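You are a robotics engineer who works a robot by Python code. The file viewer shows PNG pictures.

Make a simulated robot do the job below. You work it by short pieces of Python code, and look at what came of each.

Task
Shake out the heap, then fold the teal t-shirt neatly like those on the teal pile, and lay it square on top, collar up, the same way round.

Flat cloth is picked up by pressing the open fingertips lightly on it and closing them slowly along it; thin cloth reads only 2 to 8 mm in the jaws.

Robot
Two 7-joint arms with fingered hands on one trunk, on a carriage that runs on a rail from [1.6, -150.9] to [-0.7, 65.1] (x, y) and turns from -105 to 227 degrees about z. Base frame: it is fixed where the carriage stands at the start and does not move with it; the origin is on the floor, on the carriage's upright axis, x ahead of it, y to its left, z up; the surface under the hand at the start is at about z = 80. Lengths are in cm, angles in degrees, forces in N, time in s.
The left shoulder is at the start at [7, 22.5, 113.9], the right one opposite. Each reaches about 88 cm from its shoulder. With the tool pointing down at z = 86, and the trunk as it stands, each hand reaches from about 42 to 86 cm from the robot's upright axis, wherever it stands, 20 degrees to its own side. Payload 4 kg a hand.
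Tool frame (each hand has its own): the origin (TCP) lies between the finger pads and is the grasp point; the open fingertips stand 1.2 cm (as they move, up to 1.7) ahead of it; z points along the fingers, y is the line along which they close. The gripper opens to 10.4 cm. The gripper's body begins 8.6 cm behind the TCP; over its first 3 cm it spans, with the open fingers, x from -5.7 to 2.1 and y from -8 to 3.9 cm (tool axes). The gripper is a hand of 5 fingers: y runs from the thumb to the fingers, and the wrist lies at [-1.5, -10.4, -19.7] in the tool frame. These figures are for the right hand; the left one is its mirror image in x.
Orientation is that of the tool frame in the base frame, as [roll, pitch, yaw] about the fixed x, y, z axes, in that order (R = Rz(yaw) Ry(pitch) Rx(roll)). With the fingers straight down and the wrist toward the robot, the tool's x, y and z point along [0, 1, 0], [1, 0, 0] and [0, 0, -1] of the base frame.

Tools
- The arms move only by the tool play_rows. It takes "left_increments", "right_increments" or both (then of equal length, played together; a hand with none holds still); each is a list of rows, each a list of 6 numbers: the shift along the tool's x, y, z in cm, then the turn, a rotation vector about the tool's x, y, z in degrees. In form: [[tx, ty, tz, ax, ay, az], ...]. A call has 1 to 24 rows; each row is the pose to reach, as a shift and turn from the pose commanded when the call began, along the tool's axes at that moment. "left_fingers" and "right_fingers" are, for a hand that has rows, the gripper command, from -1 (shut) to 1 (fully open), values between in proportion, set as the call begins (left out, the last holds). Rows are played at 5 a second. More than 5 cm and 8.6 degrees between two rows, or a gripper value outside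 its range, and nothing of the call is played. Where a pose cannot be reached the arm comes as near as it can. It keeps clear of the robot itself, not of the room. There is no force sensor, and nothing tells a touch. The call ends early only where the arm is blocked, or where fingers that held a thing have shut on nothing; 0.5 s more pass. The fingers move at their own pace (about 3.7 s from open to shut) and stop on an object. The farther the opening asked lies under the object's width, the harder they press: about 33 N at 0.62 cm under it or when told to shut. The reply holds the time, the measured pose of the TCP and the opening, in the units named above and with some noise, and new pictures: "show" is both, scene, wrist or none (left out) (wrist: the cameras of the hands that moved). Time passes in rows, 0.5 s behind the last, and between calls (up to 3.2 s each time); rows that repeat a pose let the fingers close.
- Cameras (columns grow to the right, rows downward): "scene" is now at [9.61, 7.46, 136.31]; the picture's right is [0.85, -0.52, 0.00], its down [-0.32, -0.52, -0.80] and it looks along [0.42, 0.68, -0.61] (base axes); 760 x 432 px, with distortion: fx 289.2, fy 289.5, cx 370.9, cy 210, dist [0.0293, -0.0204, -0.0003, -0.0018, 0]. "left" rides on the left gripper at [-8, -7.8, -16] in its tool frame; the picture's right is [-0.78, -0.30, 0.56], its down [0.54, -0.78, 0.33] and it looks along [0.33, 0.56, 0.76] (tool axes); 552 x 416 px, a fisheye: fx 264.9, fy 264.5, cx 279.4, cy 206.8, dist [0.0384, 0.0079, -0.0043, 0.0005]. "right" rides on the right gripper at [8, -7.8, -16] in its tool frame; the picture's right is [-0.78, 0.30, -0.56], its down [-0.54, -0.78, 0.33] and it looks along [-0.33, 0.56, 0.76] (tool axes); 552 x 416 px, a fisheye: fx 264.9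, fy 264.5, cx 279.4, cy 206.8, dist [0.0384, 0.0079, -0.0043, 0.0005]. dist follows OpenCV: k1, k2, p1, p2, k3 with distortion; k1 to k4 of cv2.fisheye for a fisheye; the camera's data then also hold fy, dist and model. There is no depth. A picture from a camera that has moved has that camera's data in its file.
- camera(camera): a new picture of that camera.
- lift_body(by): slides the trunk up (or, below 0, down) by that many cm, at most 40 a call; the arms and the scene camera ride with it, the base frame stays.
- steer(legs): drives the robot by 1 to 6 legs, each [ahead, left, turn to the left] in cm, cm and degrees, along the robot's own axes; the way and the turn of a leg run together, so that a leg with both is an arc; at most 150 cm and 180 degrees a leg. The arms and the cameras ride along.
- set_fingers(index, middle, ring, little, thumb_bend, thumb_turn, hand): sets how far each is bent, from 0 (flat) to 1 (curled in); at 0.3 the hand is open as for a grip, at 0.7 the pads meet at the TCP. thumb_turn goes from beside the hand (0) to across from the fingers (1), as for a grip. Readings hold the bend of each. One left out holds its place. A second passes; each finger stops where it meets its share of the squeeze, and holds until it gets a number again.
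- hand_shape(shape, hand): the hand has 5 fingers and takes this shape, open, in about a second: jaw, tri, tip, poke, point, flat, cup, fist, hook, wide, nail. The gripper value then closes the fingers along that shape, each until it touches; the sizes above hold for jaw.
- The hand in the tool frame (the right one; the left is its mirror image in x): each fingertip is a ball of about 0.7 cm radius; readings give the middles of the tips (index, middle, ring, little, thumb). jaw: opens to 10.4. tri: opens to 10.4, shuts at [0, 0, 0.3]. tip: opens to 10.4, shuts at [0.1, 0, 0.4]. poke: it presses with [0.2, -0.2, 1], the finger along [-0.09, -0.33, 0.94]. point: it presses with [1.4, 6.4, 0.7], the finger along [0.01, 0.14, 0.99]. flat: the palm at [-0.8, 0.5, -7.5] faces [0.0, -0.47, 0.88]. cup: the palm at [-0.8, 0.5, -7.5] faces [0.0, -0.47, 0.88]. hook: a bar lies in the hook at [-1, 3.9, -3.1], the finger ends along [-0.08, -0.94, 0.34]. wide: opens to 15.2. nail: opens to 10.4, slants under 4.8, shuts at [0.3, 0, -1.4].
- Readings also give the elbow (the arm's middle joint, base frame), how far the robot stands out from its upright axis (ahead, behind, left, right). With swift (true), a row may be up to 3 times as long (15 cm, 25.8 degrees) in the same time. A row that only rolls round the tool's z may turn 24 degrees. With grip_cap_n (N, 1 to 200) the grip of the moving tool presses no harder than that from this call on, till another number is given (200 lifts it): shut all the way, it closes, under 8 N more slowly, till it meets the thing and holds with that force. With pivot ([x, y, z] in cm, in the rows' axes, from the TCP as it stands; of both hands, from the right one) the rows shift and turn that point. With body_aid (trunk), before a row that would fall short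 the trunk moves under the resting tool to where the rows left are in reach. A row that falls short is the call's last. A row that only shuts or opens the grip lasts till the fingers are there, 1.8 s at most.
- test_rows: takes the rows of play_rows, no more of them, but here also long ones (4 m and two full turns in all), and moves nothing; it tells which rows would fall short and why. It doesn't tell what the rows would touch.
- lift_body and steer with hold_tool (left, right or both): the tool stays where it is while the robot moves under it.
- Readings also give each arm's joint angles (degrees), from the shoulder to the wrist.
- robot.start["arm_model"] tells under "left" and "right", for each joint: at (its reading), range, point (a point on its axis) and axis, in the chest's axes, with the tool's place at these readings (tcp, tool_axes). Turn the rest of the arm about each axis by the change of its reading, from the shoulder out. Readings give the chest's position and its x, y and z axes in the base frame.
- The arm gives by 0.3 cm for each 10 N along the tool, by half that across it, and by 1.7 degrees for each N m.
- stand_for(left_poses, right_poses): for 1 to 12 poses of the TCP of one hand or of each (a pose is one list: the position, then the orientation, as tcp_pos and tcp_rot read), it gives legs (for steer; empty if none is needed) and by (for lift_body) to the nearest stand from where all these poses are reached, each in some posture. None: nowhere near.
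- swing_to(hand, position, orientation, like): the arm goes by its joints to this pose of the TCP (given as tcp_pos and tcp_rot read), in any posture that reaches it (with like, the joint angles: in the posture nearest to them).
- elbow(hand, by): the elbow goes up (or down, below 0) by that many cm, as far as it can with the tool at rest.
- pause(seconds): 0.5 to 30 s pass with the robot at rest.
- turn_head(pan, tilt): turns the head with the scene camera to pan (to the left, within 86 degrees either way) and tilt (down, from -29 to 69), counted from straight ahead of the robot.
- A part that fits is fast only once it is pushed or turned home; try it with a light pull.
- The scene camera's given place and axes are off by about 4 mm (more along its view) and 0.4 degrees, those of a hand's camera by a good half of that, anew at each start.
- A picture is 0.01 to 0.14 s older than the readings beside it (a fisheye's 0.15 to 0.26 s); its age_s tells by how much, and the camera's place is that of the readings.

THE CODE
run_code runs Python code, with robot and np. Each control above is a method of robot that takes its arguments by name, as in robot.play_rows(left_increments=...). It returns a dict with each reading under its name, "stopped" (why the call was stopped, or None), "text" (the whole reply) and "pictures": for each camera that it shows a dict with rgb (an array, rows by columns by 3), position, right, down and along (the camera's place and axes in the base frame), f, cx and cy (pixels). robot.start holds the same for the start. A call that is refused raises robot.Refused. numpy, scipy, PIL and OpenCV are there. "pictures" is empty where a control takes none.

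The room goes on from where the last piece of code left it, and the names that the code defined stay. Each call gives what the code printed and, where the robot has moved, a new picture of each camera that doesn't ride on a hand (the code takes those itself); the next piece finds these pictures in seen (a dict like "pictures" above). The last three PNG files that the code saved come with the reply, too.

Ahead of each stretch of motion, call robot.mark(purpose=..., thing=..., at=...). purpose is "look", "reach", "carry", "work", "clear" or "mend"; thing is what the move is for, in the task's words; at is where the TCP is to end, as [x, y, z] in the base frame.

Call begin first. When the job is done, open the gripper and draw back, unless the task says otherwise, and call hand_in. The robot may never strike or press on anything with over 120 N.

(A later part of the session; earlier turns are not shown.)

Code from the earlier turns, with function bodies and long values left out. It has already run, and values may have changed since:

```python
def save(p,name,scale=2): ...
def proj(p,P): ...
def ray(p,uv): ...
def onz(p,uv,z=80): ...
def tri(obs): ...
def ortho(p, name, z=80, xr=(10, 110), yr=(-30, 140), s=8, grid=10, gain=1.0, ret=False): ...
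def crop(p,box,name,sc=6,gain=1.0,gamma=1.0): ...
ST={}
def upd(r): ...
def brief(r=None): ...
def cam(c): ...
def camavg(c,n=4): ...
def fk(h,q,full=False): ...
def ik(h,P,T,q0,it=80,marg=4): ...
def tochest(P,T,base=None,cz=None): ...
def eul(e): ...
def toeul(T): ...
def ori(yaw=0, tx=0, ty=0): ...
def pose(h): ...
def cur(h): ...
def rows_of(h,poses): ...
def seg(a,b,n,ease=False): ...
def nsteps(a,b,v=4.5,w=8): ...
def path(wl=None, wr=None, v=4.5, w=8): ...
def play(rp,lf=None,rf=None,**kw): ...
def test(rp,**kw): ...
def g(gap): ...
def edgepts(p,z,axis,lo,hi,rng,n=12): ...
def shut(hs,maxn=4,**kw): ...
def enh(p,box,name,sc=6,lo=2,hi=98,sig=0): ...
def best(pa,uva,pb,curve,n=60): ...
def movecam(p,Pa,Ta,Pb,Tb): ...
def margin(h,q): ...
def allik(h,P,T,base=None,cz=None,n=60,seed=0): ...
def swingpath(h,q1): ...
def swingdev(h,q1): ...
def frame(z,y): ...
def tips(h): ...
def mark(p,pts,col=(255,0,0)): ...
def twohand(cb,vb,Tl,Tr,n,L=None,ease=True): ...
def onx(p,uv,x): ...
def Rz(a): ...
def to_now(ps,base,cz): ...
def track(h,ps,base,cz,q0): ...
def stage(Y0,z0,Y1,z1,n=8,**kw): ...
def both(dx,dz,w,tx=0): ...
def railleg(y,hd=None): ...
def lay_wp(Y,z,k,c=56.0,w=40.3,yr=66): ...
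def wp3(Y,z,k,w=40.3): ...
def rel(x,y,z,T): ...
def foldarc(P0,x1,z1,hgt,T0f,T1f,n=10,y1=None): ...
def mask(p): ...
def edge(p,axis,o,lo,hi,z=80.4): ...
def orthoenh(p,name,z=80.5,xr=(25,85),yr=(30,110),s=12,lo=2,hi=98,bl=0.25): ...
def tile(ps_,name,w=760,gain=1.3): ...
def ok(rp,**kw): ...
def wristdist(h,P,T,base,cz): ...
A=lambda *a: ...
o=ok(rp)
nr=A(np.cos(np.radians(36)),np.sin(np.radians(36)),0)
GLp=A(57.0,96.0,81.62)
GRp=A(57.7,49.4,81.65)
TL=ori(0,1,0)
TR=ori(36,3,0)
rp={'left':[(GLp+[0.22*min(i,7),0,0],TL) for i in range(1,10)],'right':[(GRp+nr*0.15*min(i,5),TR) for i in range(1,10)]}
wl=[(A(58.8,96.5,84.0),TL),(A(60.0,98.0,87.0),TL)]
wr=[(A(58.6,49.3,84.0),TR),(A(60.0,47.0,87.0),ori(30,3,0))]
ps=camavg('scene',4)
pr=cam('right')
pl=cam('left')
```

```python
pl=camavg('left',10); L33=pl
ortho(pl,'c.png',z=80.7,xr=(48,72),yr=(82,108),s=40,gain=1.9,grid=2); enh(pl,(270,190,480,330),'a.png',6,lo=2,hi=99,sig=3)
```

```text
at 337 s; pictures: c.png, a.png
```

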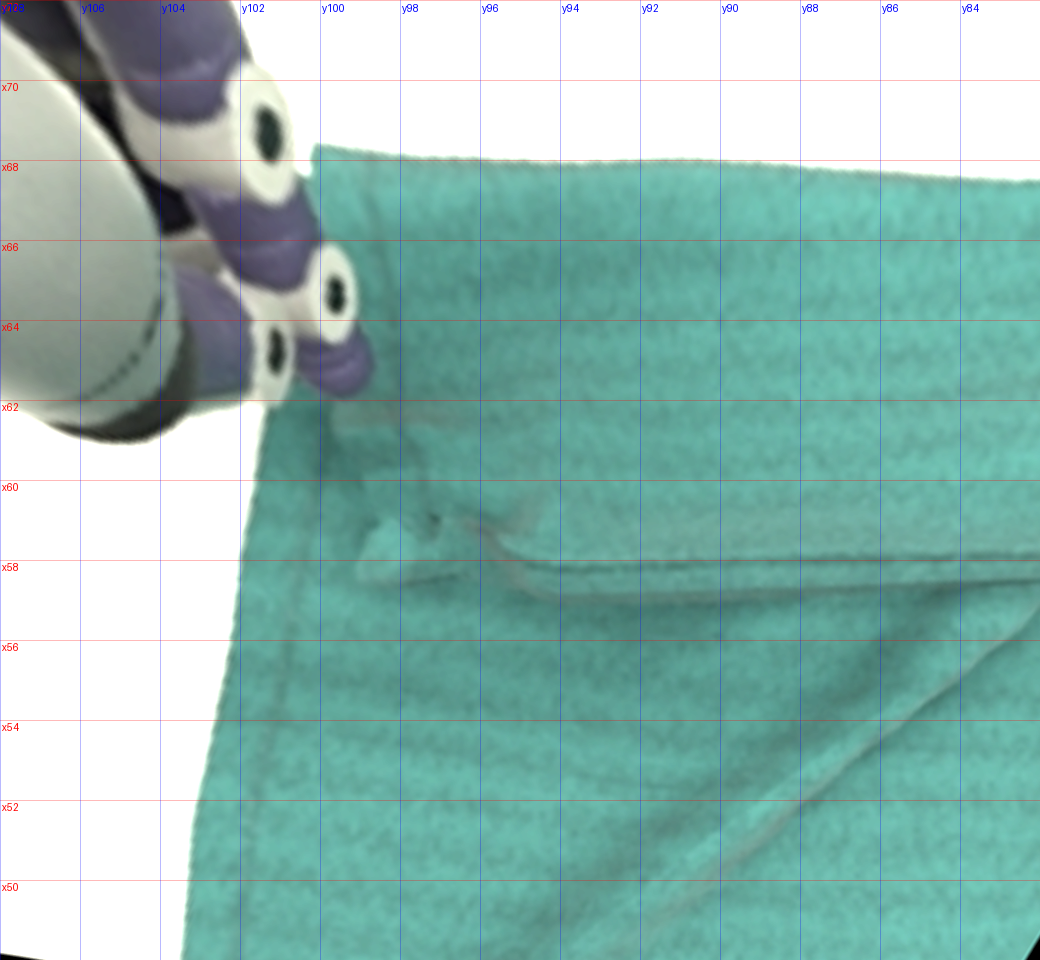

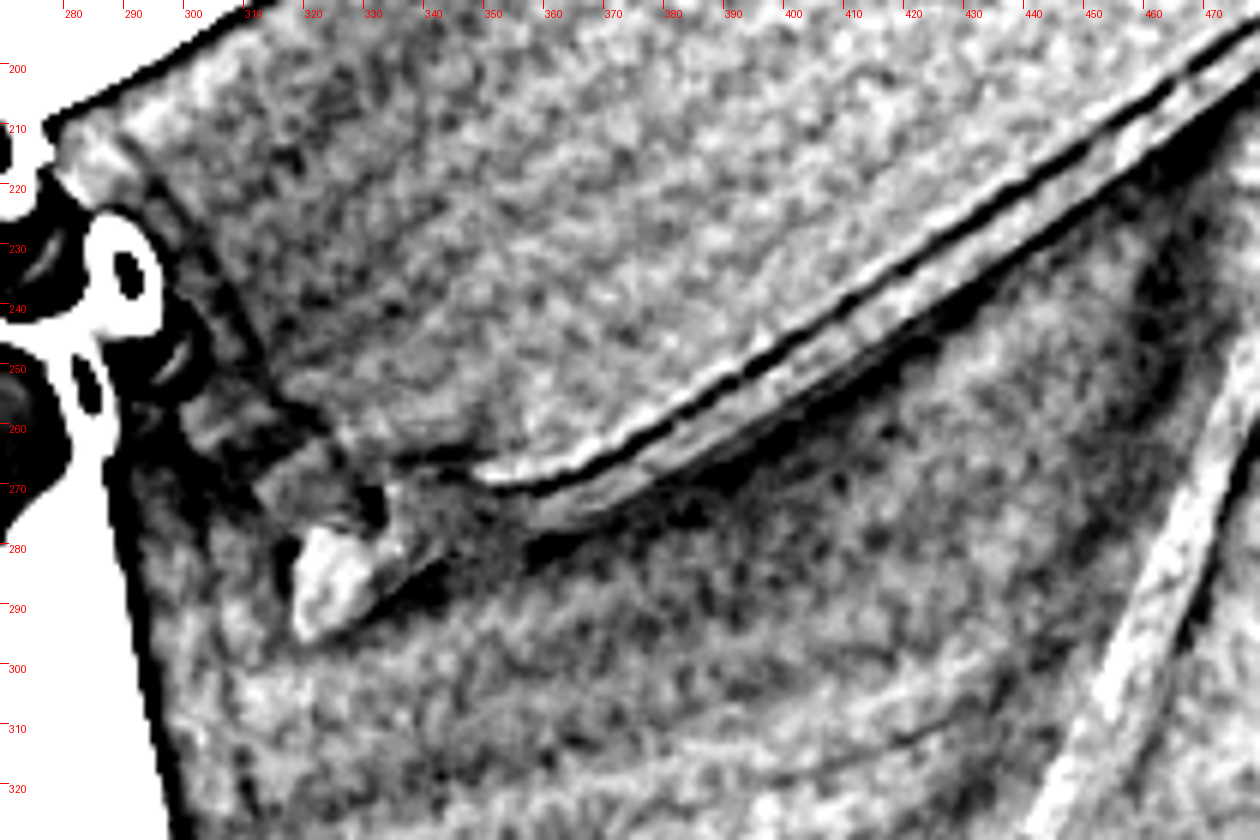

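```python
robot.mark(purpose='mend',thing='hem corner of the far flap',at=[59.2,94.6,81.5])
TL=ori(0,2.5,0); GLp=A(59.15,94.6,81.45)
play(path([(A(59.4,96.0,85.5),TL),(GLp+[0,0,1.8],TL)],None,v=0.55,w=5),lf=g(5.2)); print(ST['left_finger_gap'])
play(path([(GLp,TL)],None,v=0.9)); print(tips('left').round(2))
rp={'left':[(GLp+[0.27*min(i,10),0,0.0],TL) for i in range(1,12)]}
play(rp,lf=-1); brief(); print(ST['left_fingertips'])
pl=camavg('left',4); crop(pl,(180,150,420,360),'c.png',4,gain=1.9)
```

```text
5.17
[[62.48 93.93 81.35]
 [62.44 95.64 81.34]
 [62.5  97.36 81.74]
 [62.65 98.75 82.94]
 [55.75 94.52 81.13]]
t 342.7 stopped None base [-0.92, 64.33, 11.7] chest [-0.73, 64.31, 113.81]
  left [61.76, 94.47, 81.62] [177.8, -0.1, 89.8] gap 0.0 q [44.6, 25.7, -38.6, 84.9, 31.4, -70.7, 21.3] elb [21.2, 105.8, 92.7]
  right [59.95, 47.0, 87.02] [177.0, 0.3, 120.0] gap 0.0 q [106.4, 66.7, -123.8, 110.7, -117.3, 36.0, -139.0] elb [31.5, 16.9, 117.0]
[[-0.56, 0.27, 0.4], [1.0, 0.21, 0.43], [2.75, 0.08, 0.05], [4.3, 0.02, -1.21], [0.04, -1.27, 0.36]]
at 343 s; pictures: scene, c.png
```

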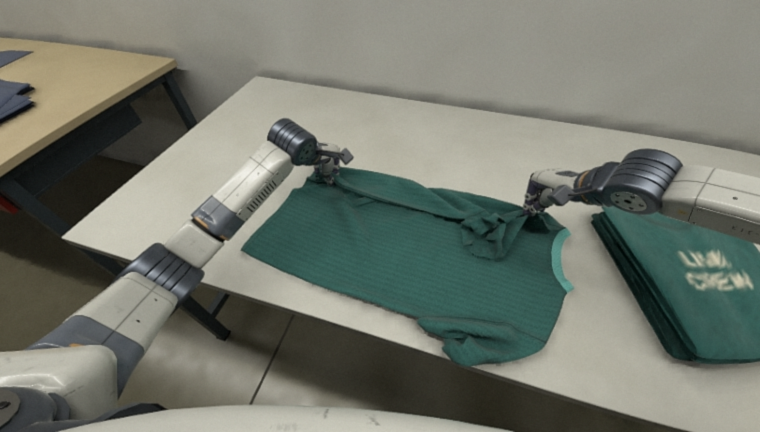

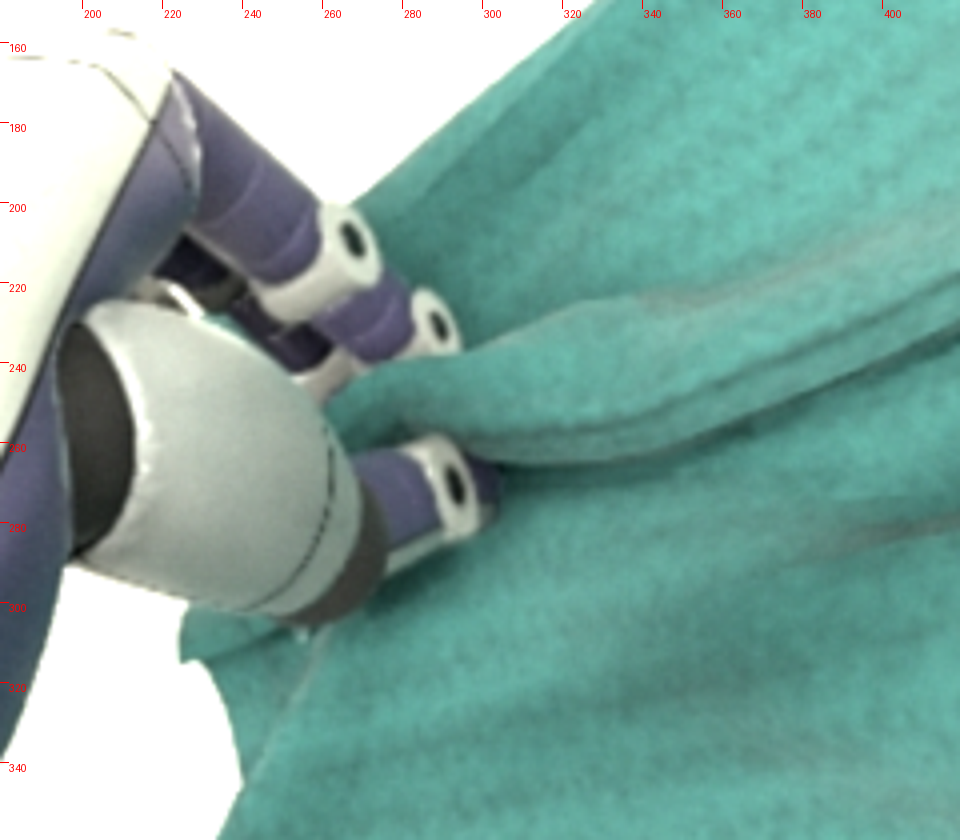

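```python
ps=camavg('scene',8); pl=camavg('left',8)
ortho(ps,'a.png',z=80.6,xr=(25,85),yr=(30,110),s=14,gain=1.6); ortho(pl,'c.png',z=80.7,xr=(40,75),yr=(62,110),s=24,gain=1.8,grid=5); save(pl,'l.png')
```

```text
at 343 s; pictures: a.png, c.png, l.png
```

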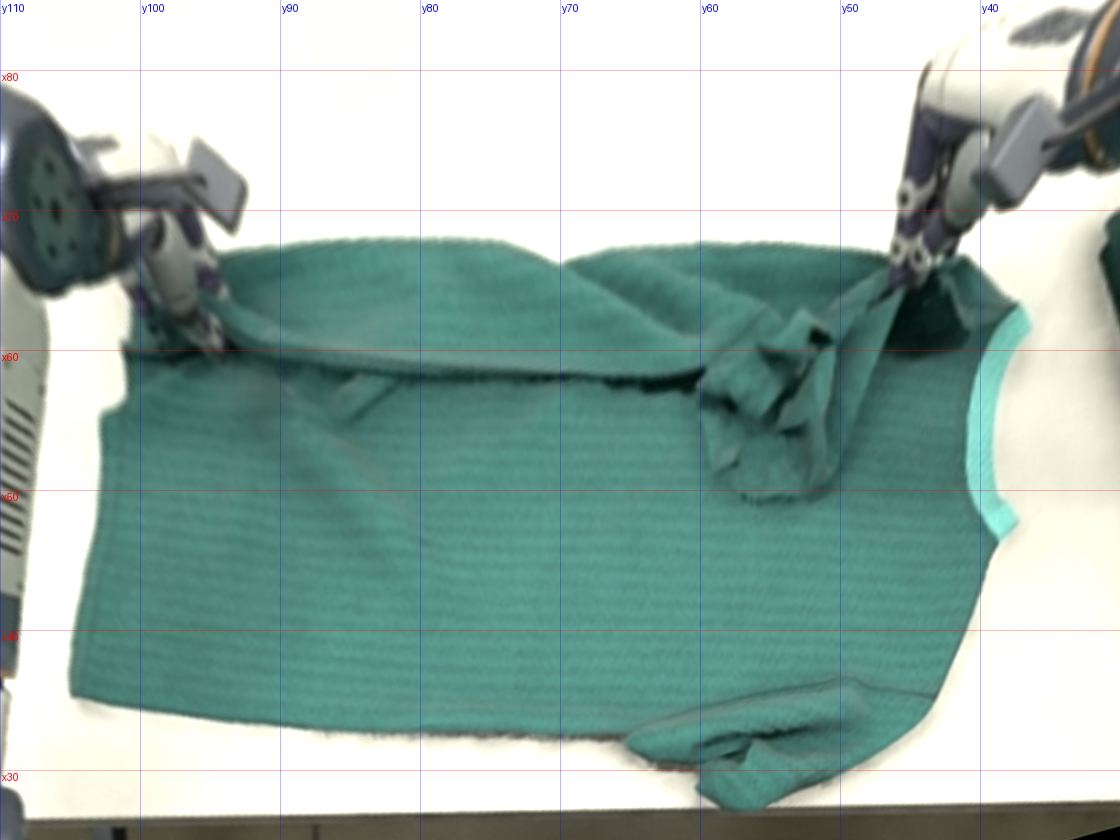

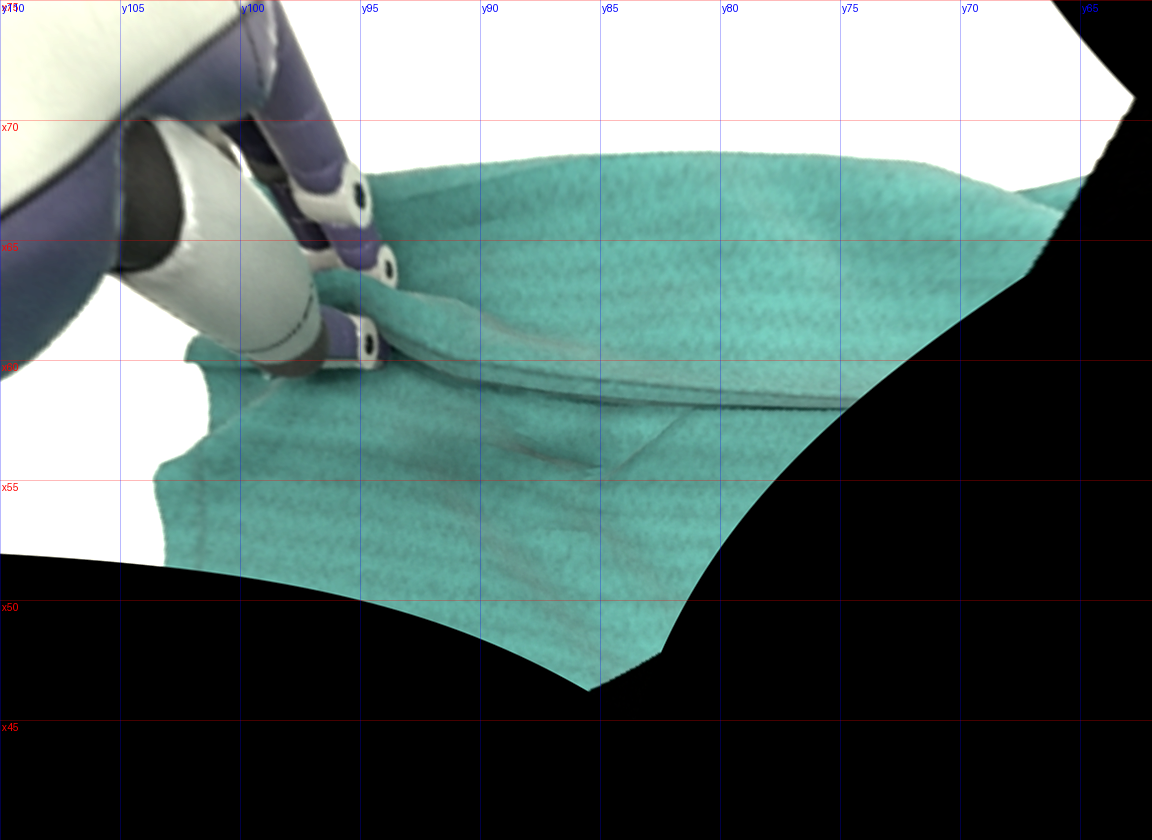

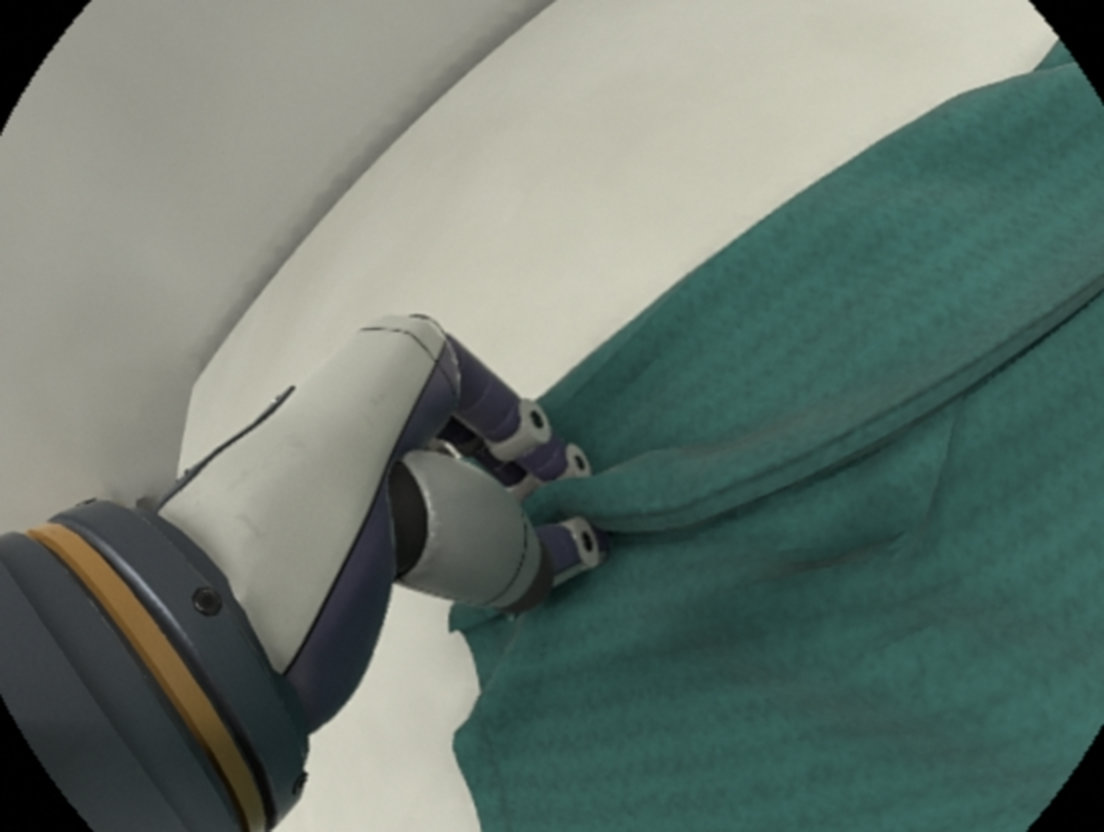

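```python
robot.mark(purpose='mend',thing='stretch and re-lay the far flap',at=[63,45,93])
wl=[(A(61.5,96.5,83.0),TL),(A(61.0,99.3,83.8),TL)]; wr=[(A(61.5,46.0,90.0),ori(22,3,0)),(A(63.0,45.0,93.5),ori(12,3,0))]
rp=path(wl,wr,v=1.2,w=4); o=ok(rp); print(o)
if o[0]: play(rp); brief(); print(ST['right_fingertips'],ST['left_fingertips'])
ps=camavg('scene',4); pr=cam('right'); pl=cam('left')
crop(ps,(220,120,600,330),'s.png',4,gain=1.6); save(pr,'r.png'); save(pl,'l.png')
```

```text
(True, 'every row is in reach')
t 344.8 stopped None base [-0.92, 64.33, 11.7] chest [-0.69, 64.32, 113.81]
  left [60.95, 99.18, 83.87] [177.7, 0.0, 89.9] gap 0.0 q [45.2, 30.6, -35.3, 86.0, 36.7, -71.5, 17.1] elb [20.0, 108.4, 93.9]
  right [62.97, 45.07, 93.58] [176.9, 0.0, 101.7] gap 0.0 q [111.6, 65.5, -118.5, 109.6, -117.5, 51.6, -124.0] elb [31.6, 17.2, 118.7]
[[0.71, 0.14, 0.49], [-1.3, 0.22, 0.42], [-2.76, 0.0, 0.05], [-4.26, 0.2, -1.16], [-0.26, -0.28, 0.31]] [[-0.71, 0.38, 0.53], [1.0, 0.31, 0.38], [2.8, 0.15, 0.16], [4.3, 0.02, -1.21], [0.04, -1.27, 0.36]]
at 345 s; pictures: scene, s.png, r.png, l.png
```

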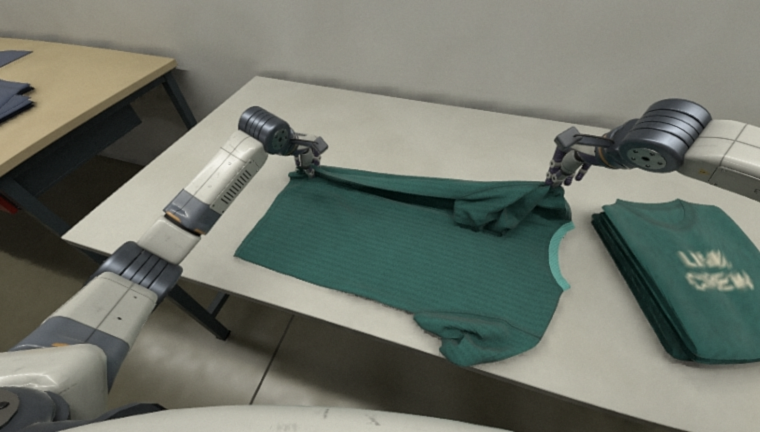

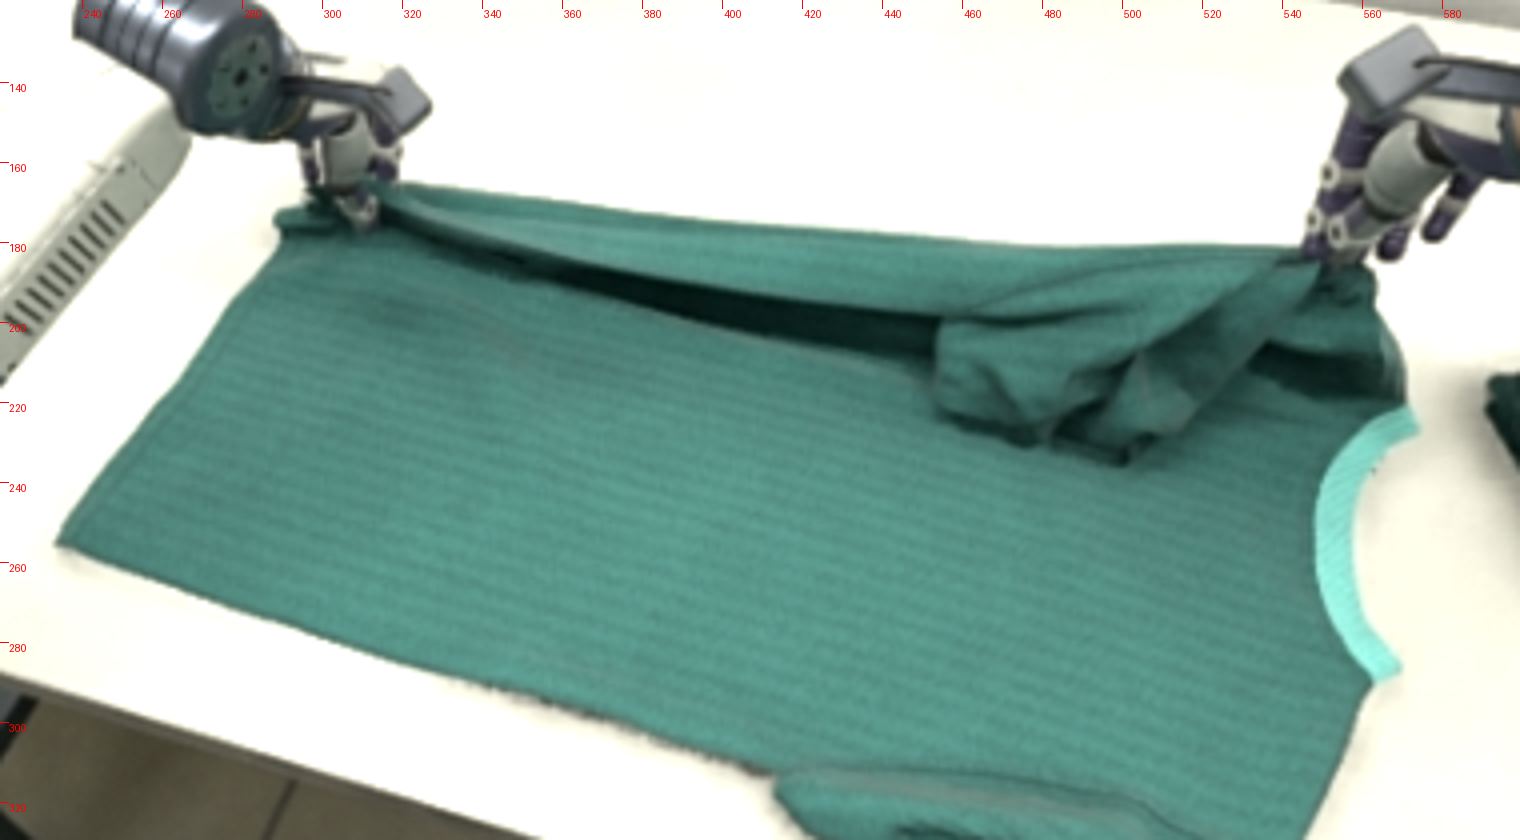

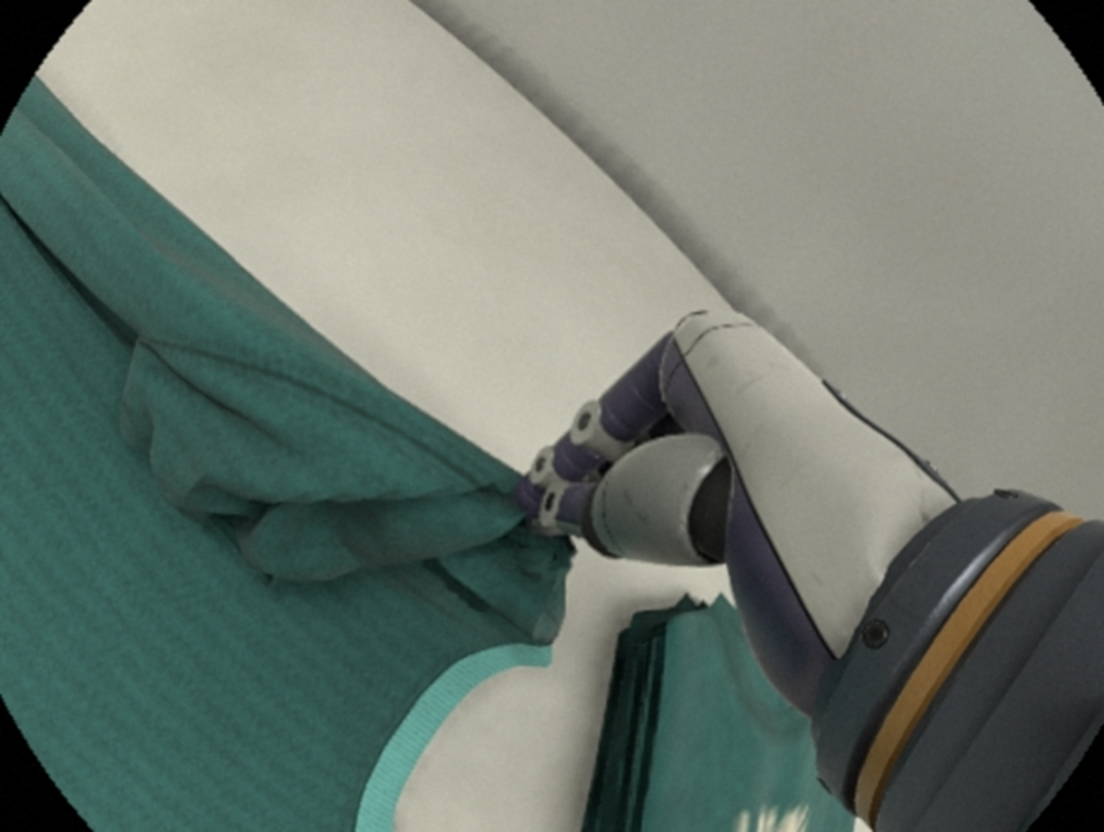

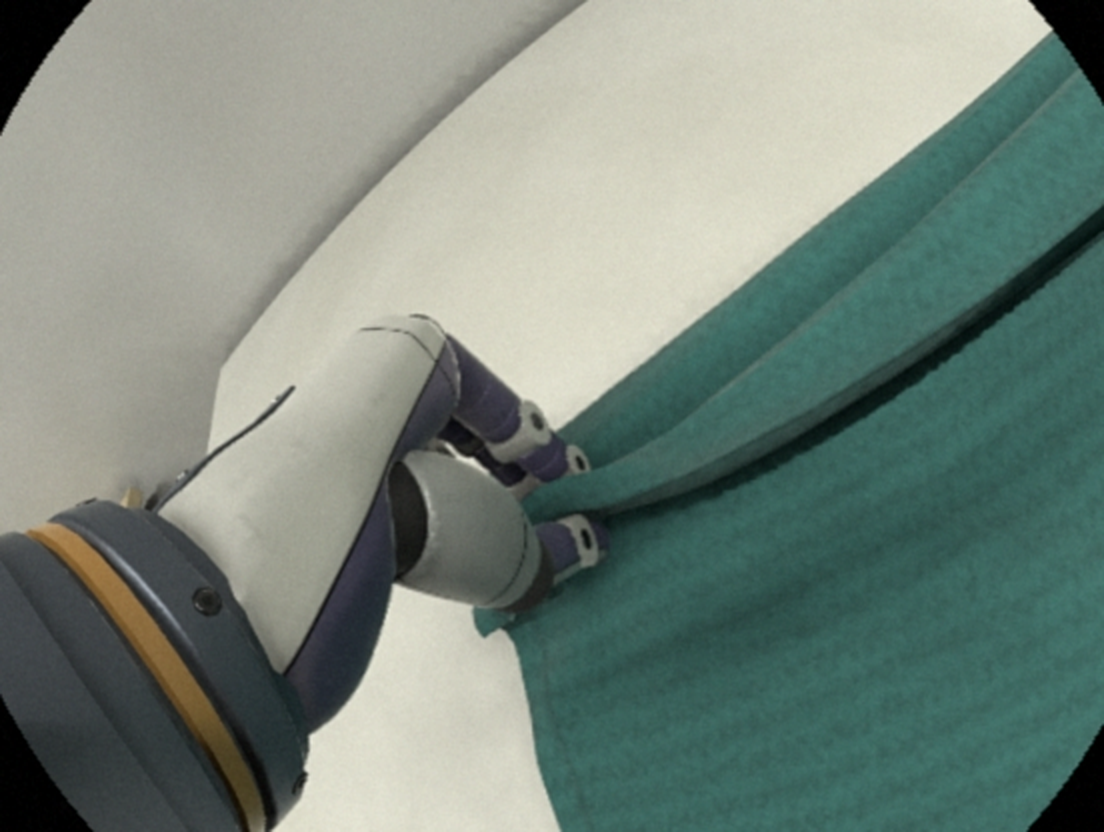

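```python
ps=camavg('scene',12); pr=camavg('right',12)
crop(pr,(180,220,320,350),'a.png',8,gain=2.4); crop(ps,(440,160,590,270),'b.png',9,gain=2.0); ortho(ps,'c.png',z=80.6,xr=(25,85),yr=(30,110),s=14,gain=1.6)
```

```text
at 346 s; pictures: a.png, b.png, c.png
```

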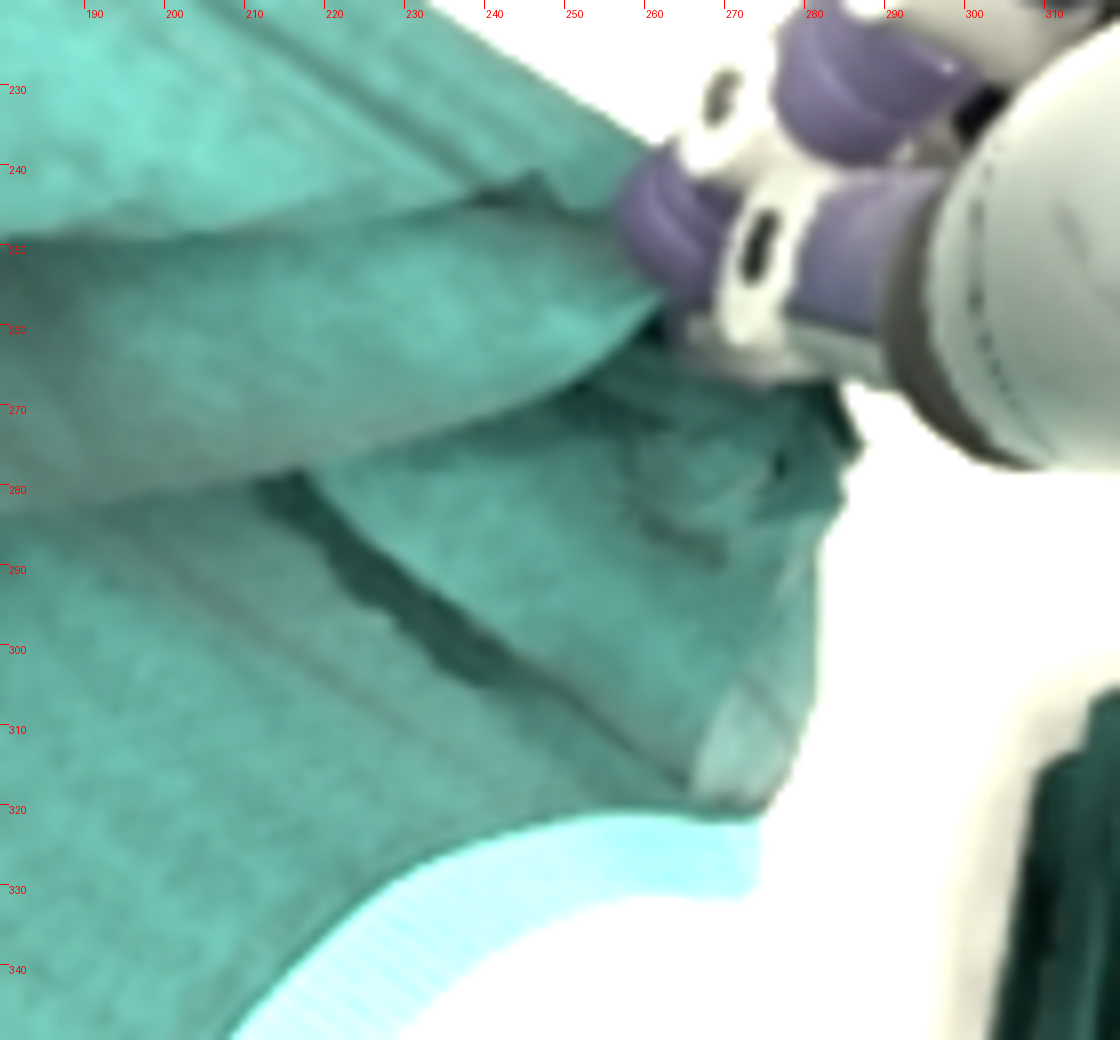

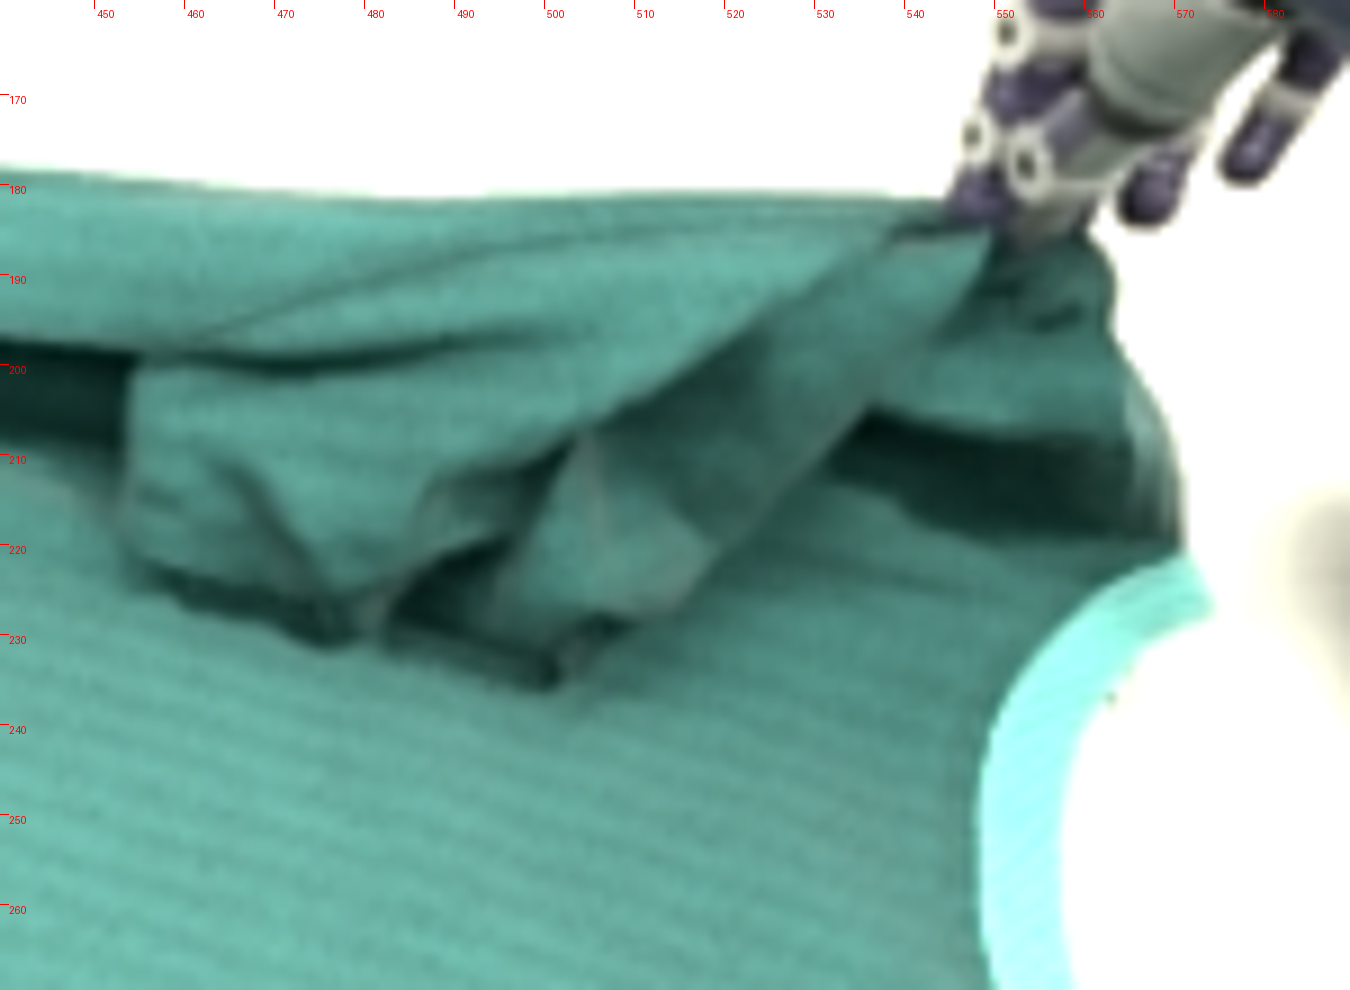

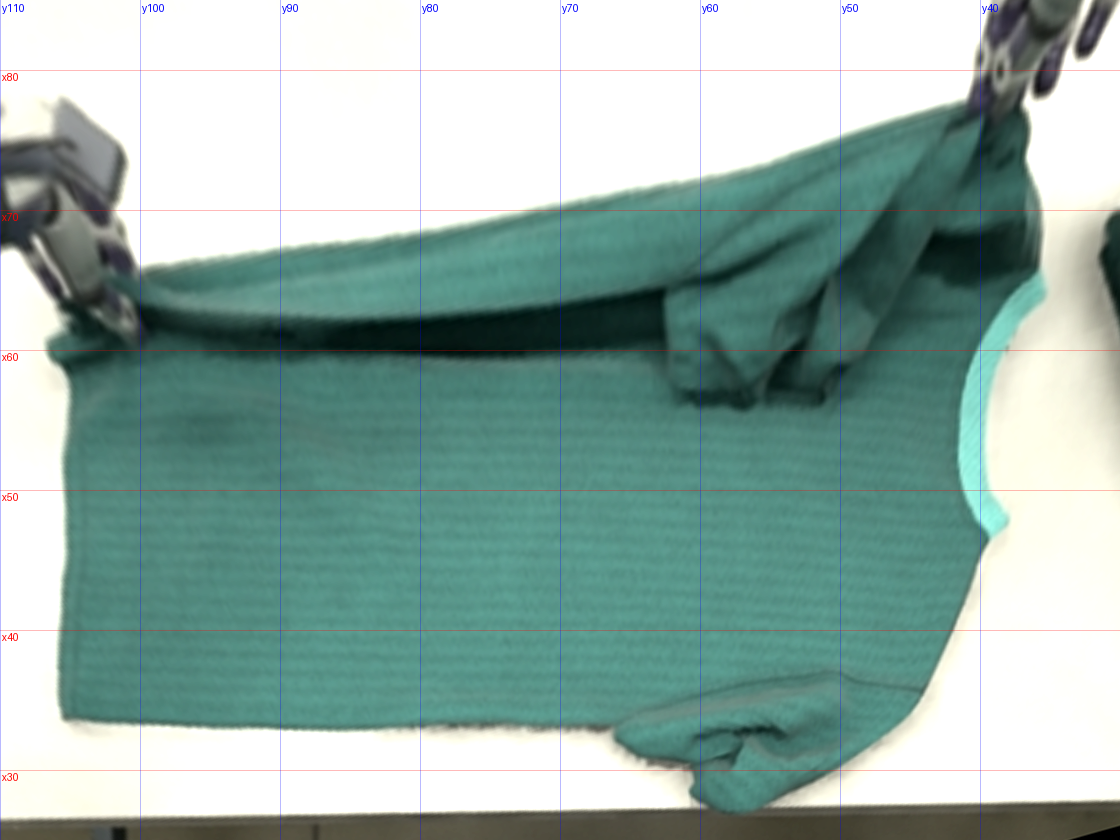

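```python
robot.mark(purpose='mend',thing='stretch and re-lay the far flap',at=[65,44.6,83])
wl=[(A(61.2,99.6,83.3),TL),(A(61.5,99.6,82.6),TL)]; wr=[(A(68.5,44.8,89.3),ori(10,0,0)),(A(73.0,44.8,84.6),ori(10,-4,0))]
rp=path(wl,wr,v=1.8,w=4); o=ok(rp); print(o)
if o[0]: play(rp); brief(); print(ST['right_fingertips'],ST['left_fingertips'])
ps=camavg('scene',4); pr=camavg('right',4)
ortho(ps,'c.png',z=80.6,xr=(25,85),yr=(30,110),s=14,gain=1.6); save(pr,'r.png'); ortho(pr,'b.png',z=81,xr=(50,80),yr=(34,80),s=26,gain=2.1,grid=2)
```

```text
(True, 'every row is in reach')
t 347.8 stopped None base [-0.92, 64.33, 11.7] chest [-0.69, 64.32, 113.8]
  left [61.48, 99.51, 82.68] [177.7, -0.1, 89.9] gap 0.0 q [44.9, 30.0, -35.5, 83.6, 36.4, -69.5, 16.0] elb [20.1, 108.1, 93.7]
  right [73.01, 44.84, 84.58] [-176.0, 0.1, 100.1] gap 0.0 q [97.9, 47.7, -119.1, 76.5, -101.1, 41.1, -139.6] elb [39.3, 25.2, 116.2]
[[0.77, 0.09, 0.4], [-1.18, 0.24, 0.26], [-2.85, 0.39, -0.01], [-4.29, 0.61, -1.19], [-0.2, 0.19, 0.02]] [[-0.63, 0.45, 0.38], [1.0, 0.31, 0.38], [2.8, 0.15, 0.16], [4.3, 0.02, -1.21], [0.04, -1.27, 0.36]]
at 348 s; pictures: scene, c.png, r.png, b.png
```

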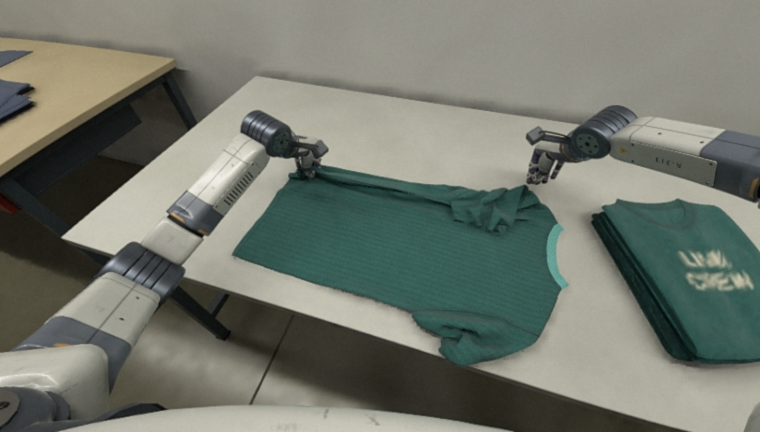

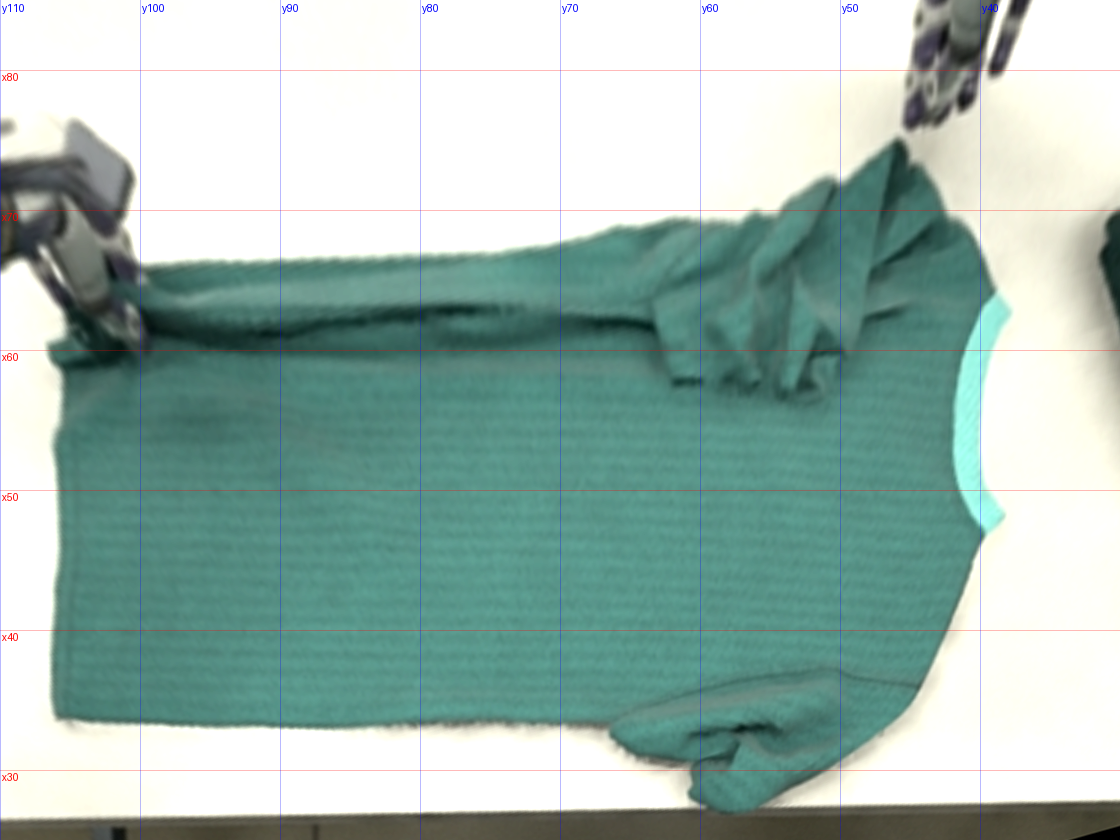

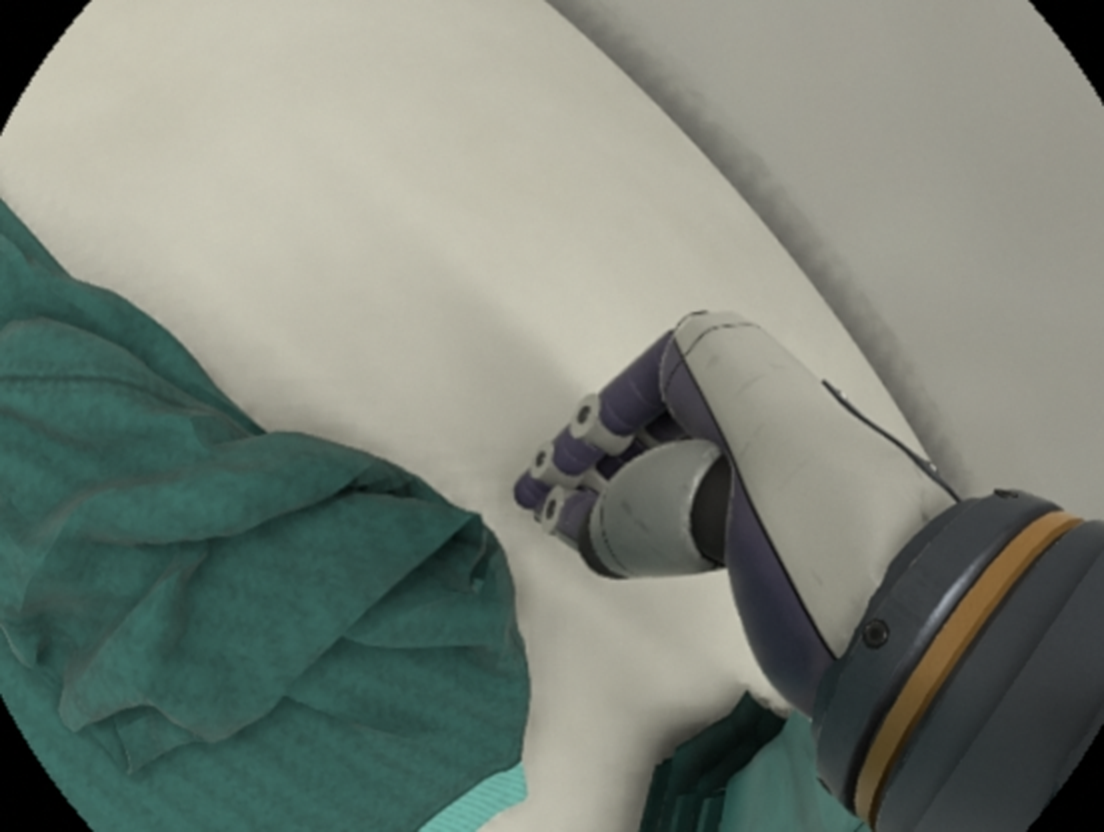

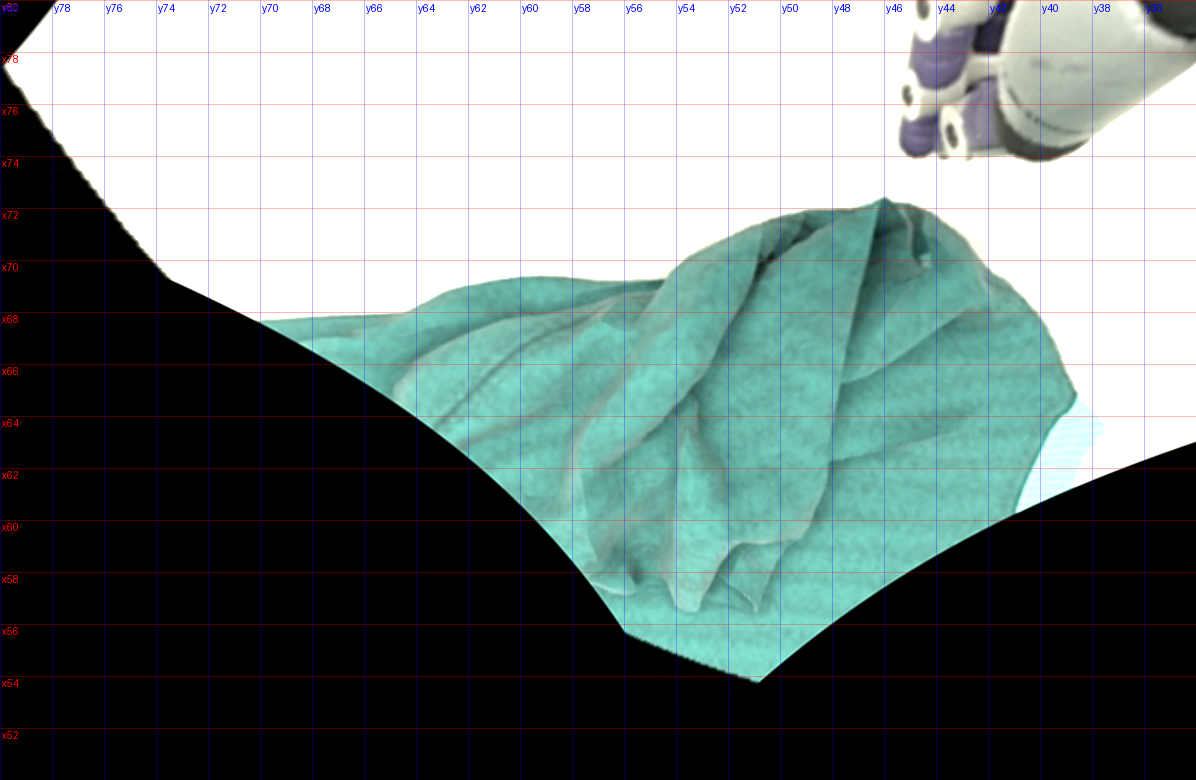

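```python
robot.mark(purpose='mend',thing='ridge at the far hem',at=[64,99.6,81.4])
P0=A(61.3,99.6,81.4); T0=ori(0,0,0)
play(path([(P0,T0)],None,v=0.7,w=3))
rp={'left':[(P0+[0.27*max(0,min(i-1,9)),0,-0.01*min(i,8)],T0) for i in range(1,12)]}
play(rp,lf=g(5.4)); print(tips('left').round(1), ST['left_finger_gap'])
P,T=cur('left')
play(path([(P+[0,0,2.5],T),(P+[0,0.5,6.5],T)],[(A(72.5,45.2,86.0),ori(5,0,0)),(A(71,46,89.0),ori(0,0,0))],v=[1.2,2.0],w=4),rf=g(4)); brief()
ps=camavg('scene',6); pl=camavg('left',6); pr=camavg('right',6)
ortho(ps,'c.png',z=80.6,xr=(25,85),yr=(30,110),s=14,gain=1.6); save(pl,'l.png'); save(pr,'r.png')
```

```text
[[ 65.5  98.8  81.3]
 [ 66.  100.4  81.3]
 [ 65.4 102.2  81.5]
 [ 65.7 103.7  82.7]
 [ 61.9  99.4  81.2]] 2.67
t 354.3 stopped None base [-0.92, 64.33, 11.7] chest [-0.68, 64.31, 113.9]
  left [63.72, 99.98, 87.89] [179.9, -0.1, 89.9] gap 5.29 q [53.3, 27.3, -35.2, 77.9, 39.1, -75.9, 13.2] elb [23.6, 107.3, 96.8]
  right [71.0, 46.02, 89.04] [-180.0, 0.1, 90.0] gap 4.13 q [104.7, 50.1, -120.8, 88.6, -114.6, 49.3, -115.8] elb [38.1, 24.0, 118.8]
at 354 s; pictures: scene, c.png, l.png, r.png
```

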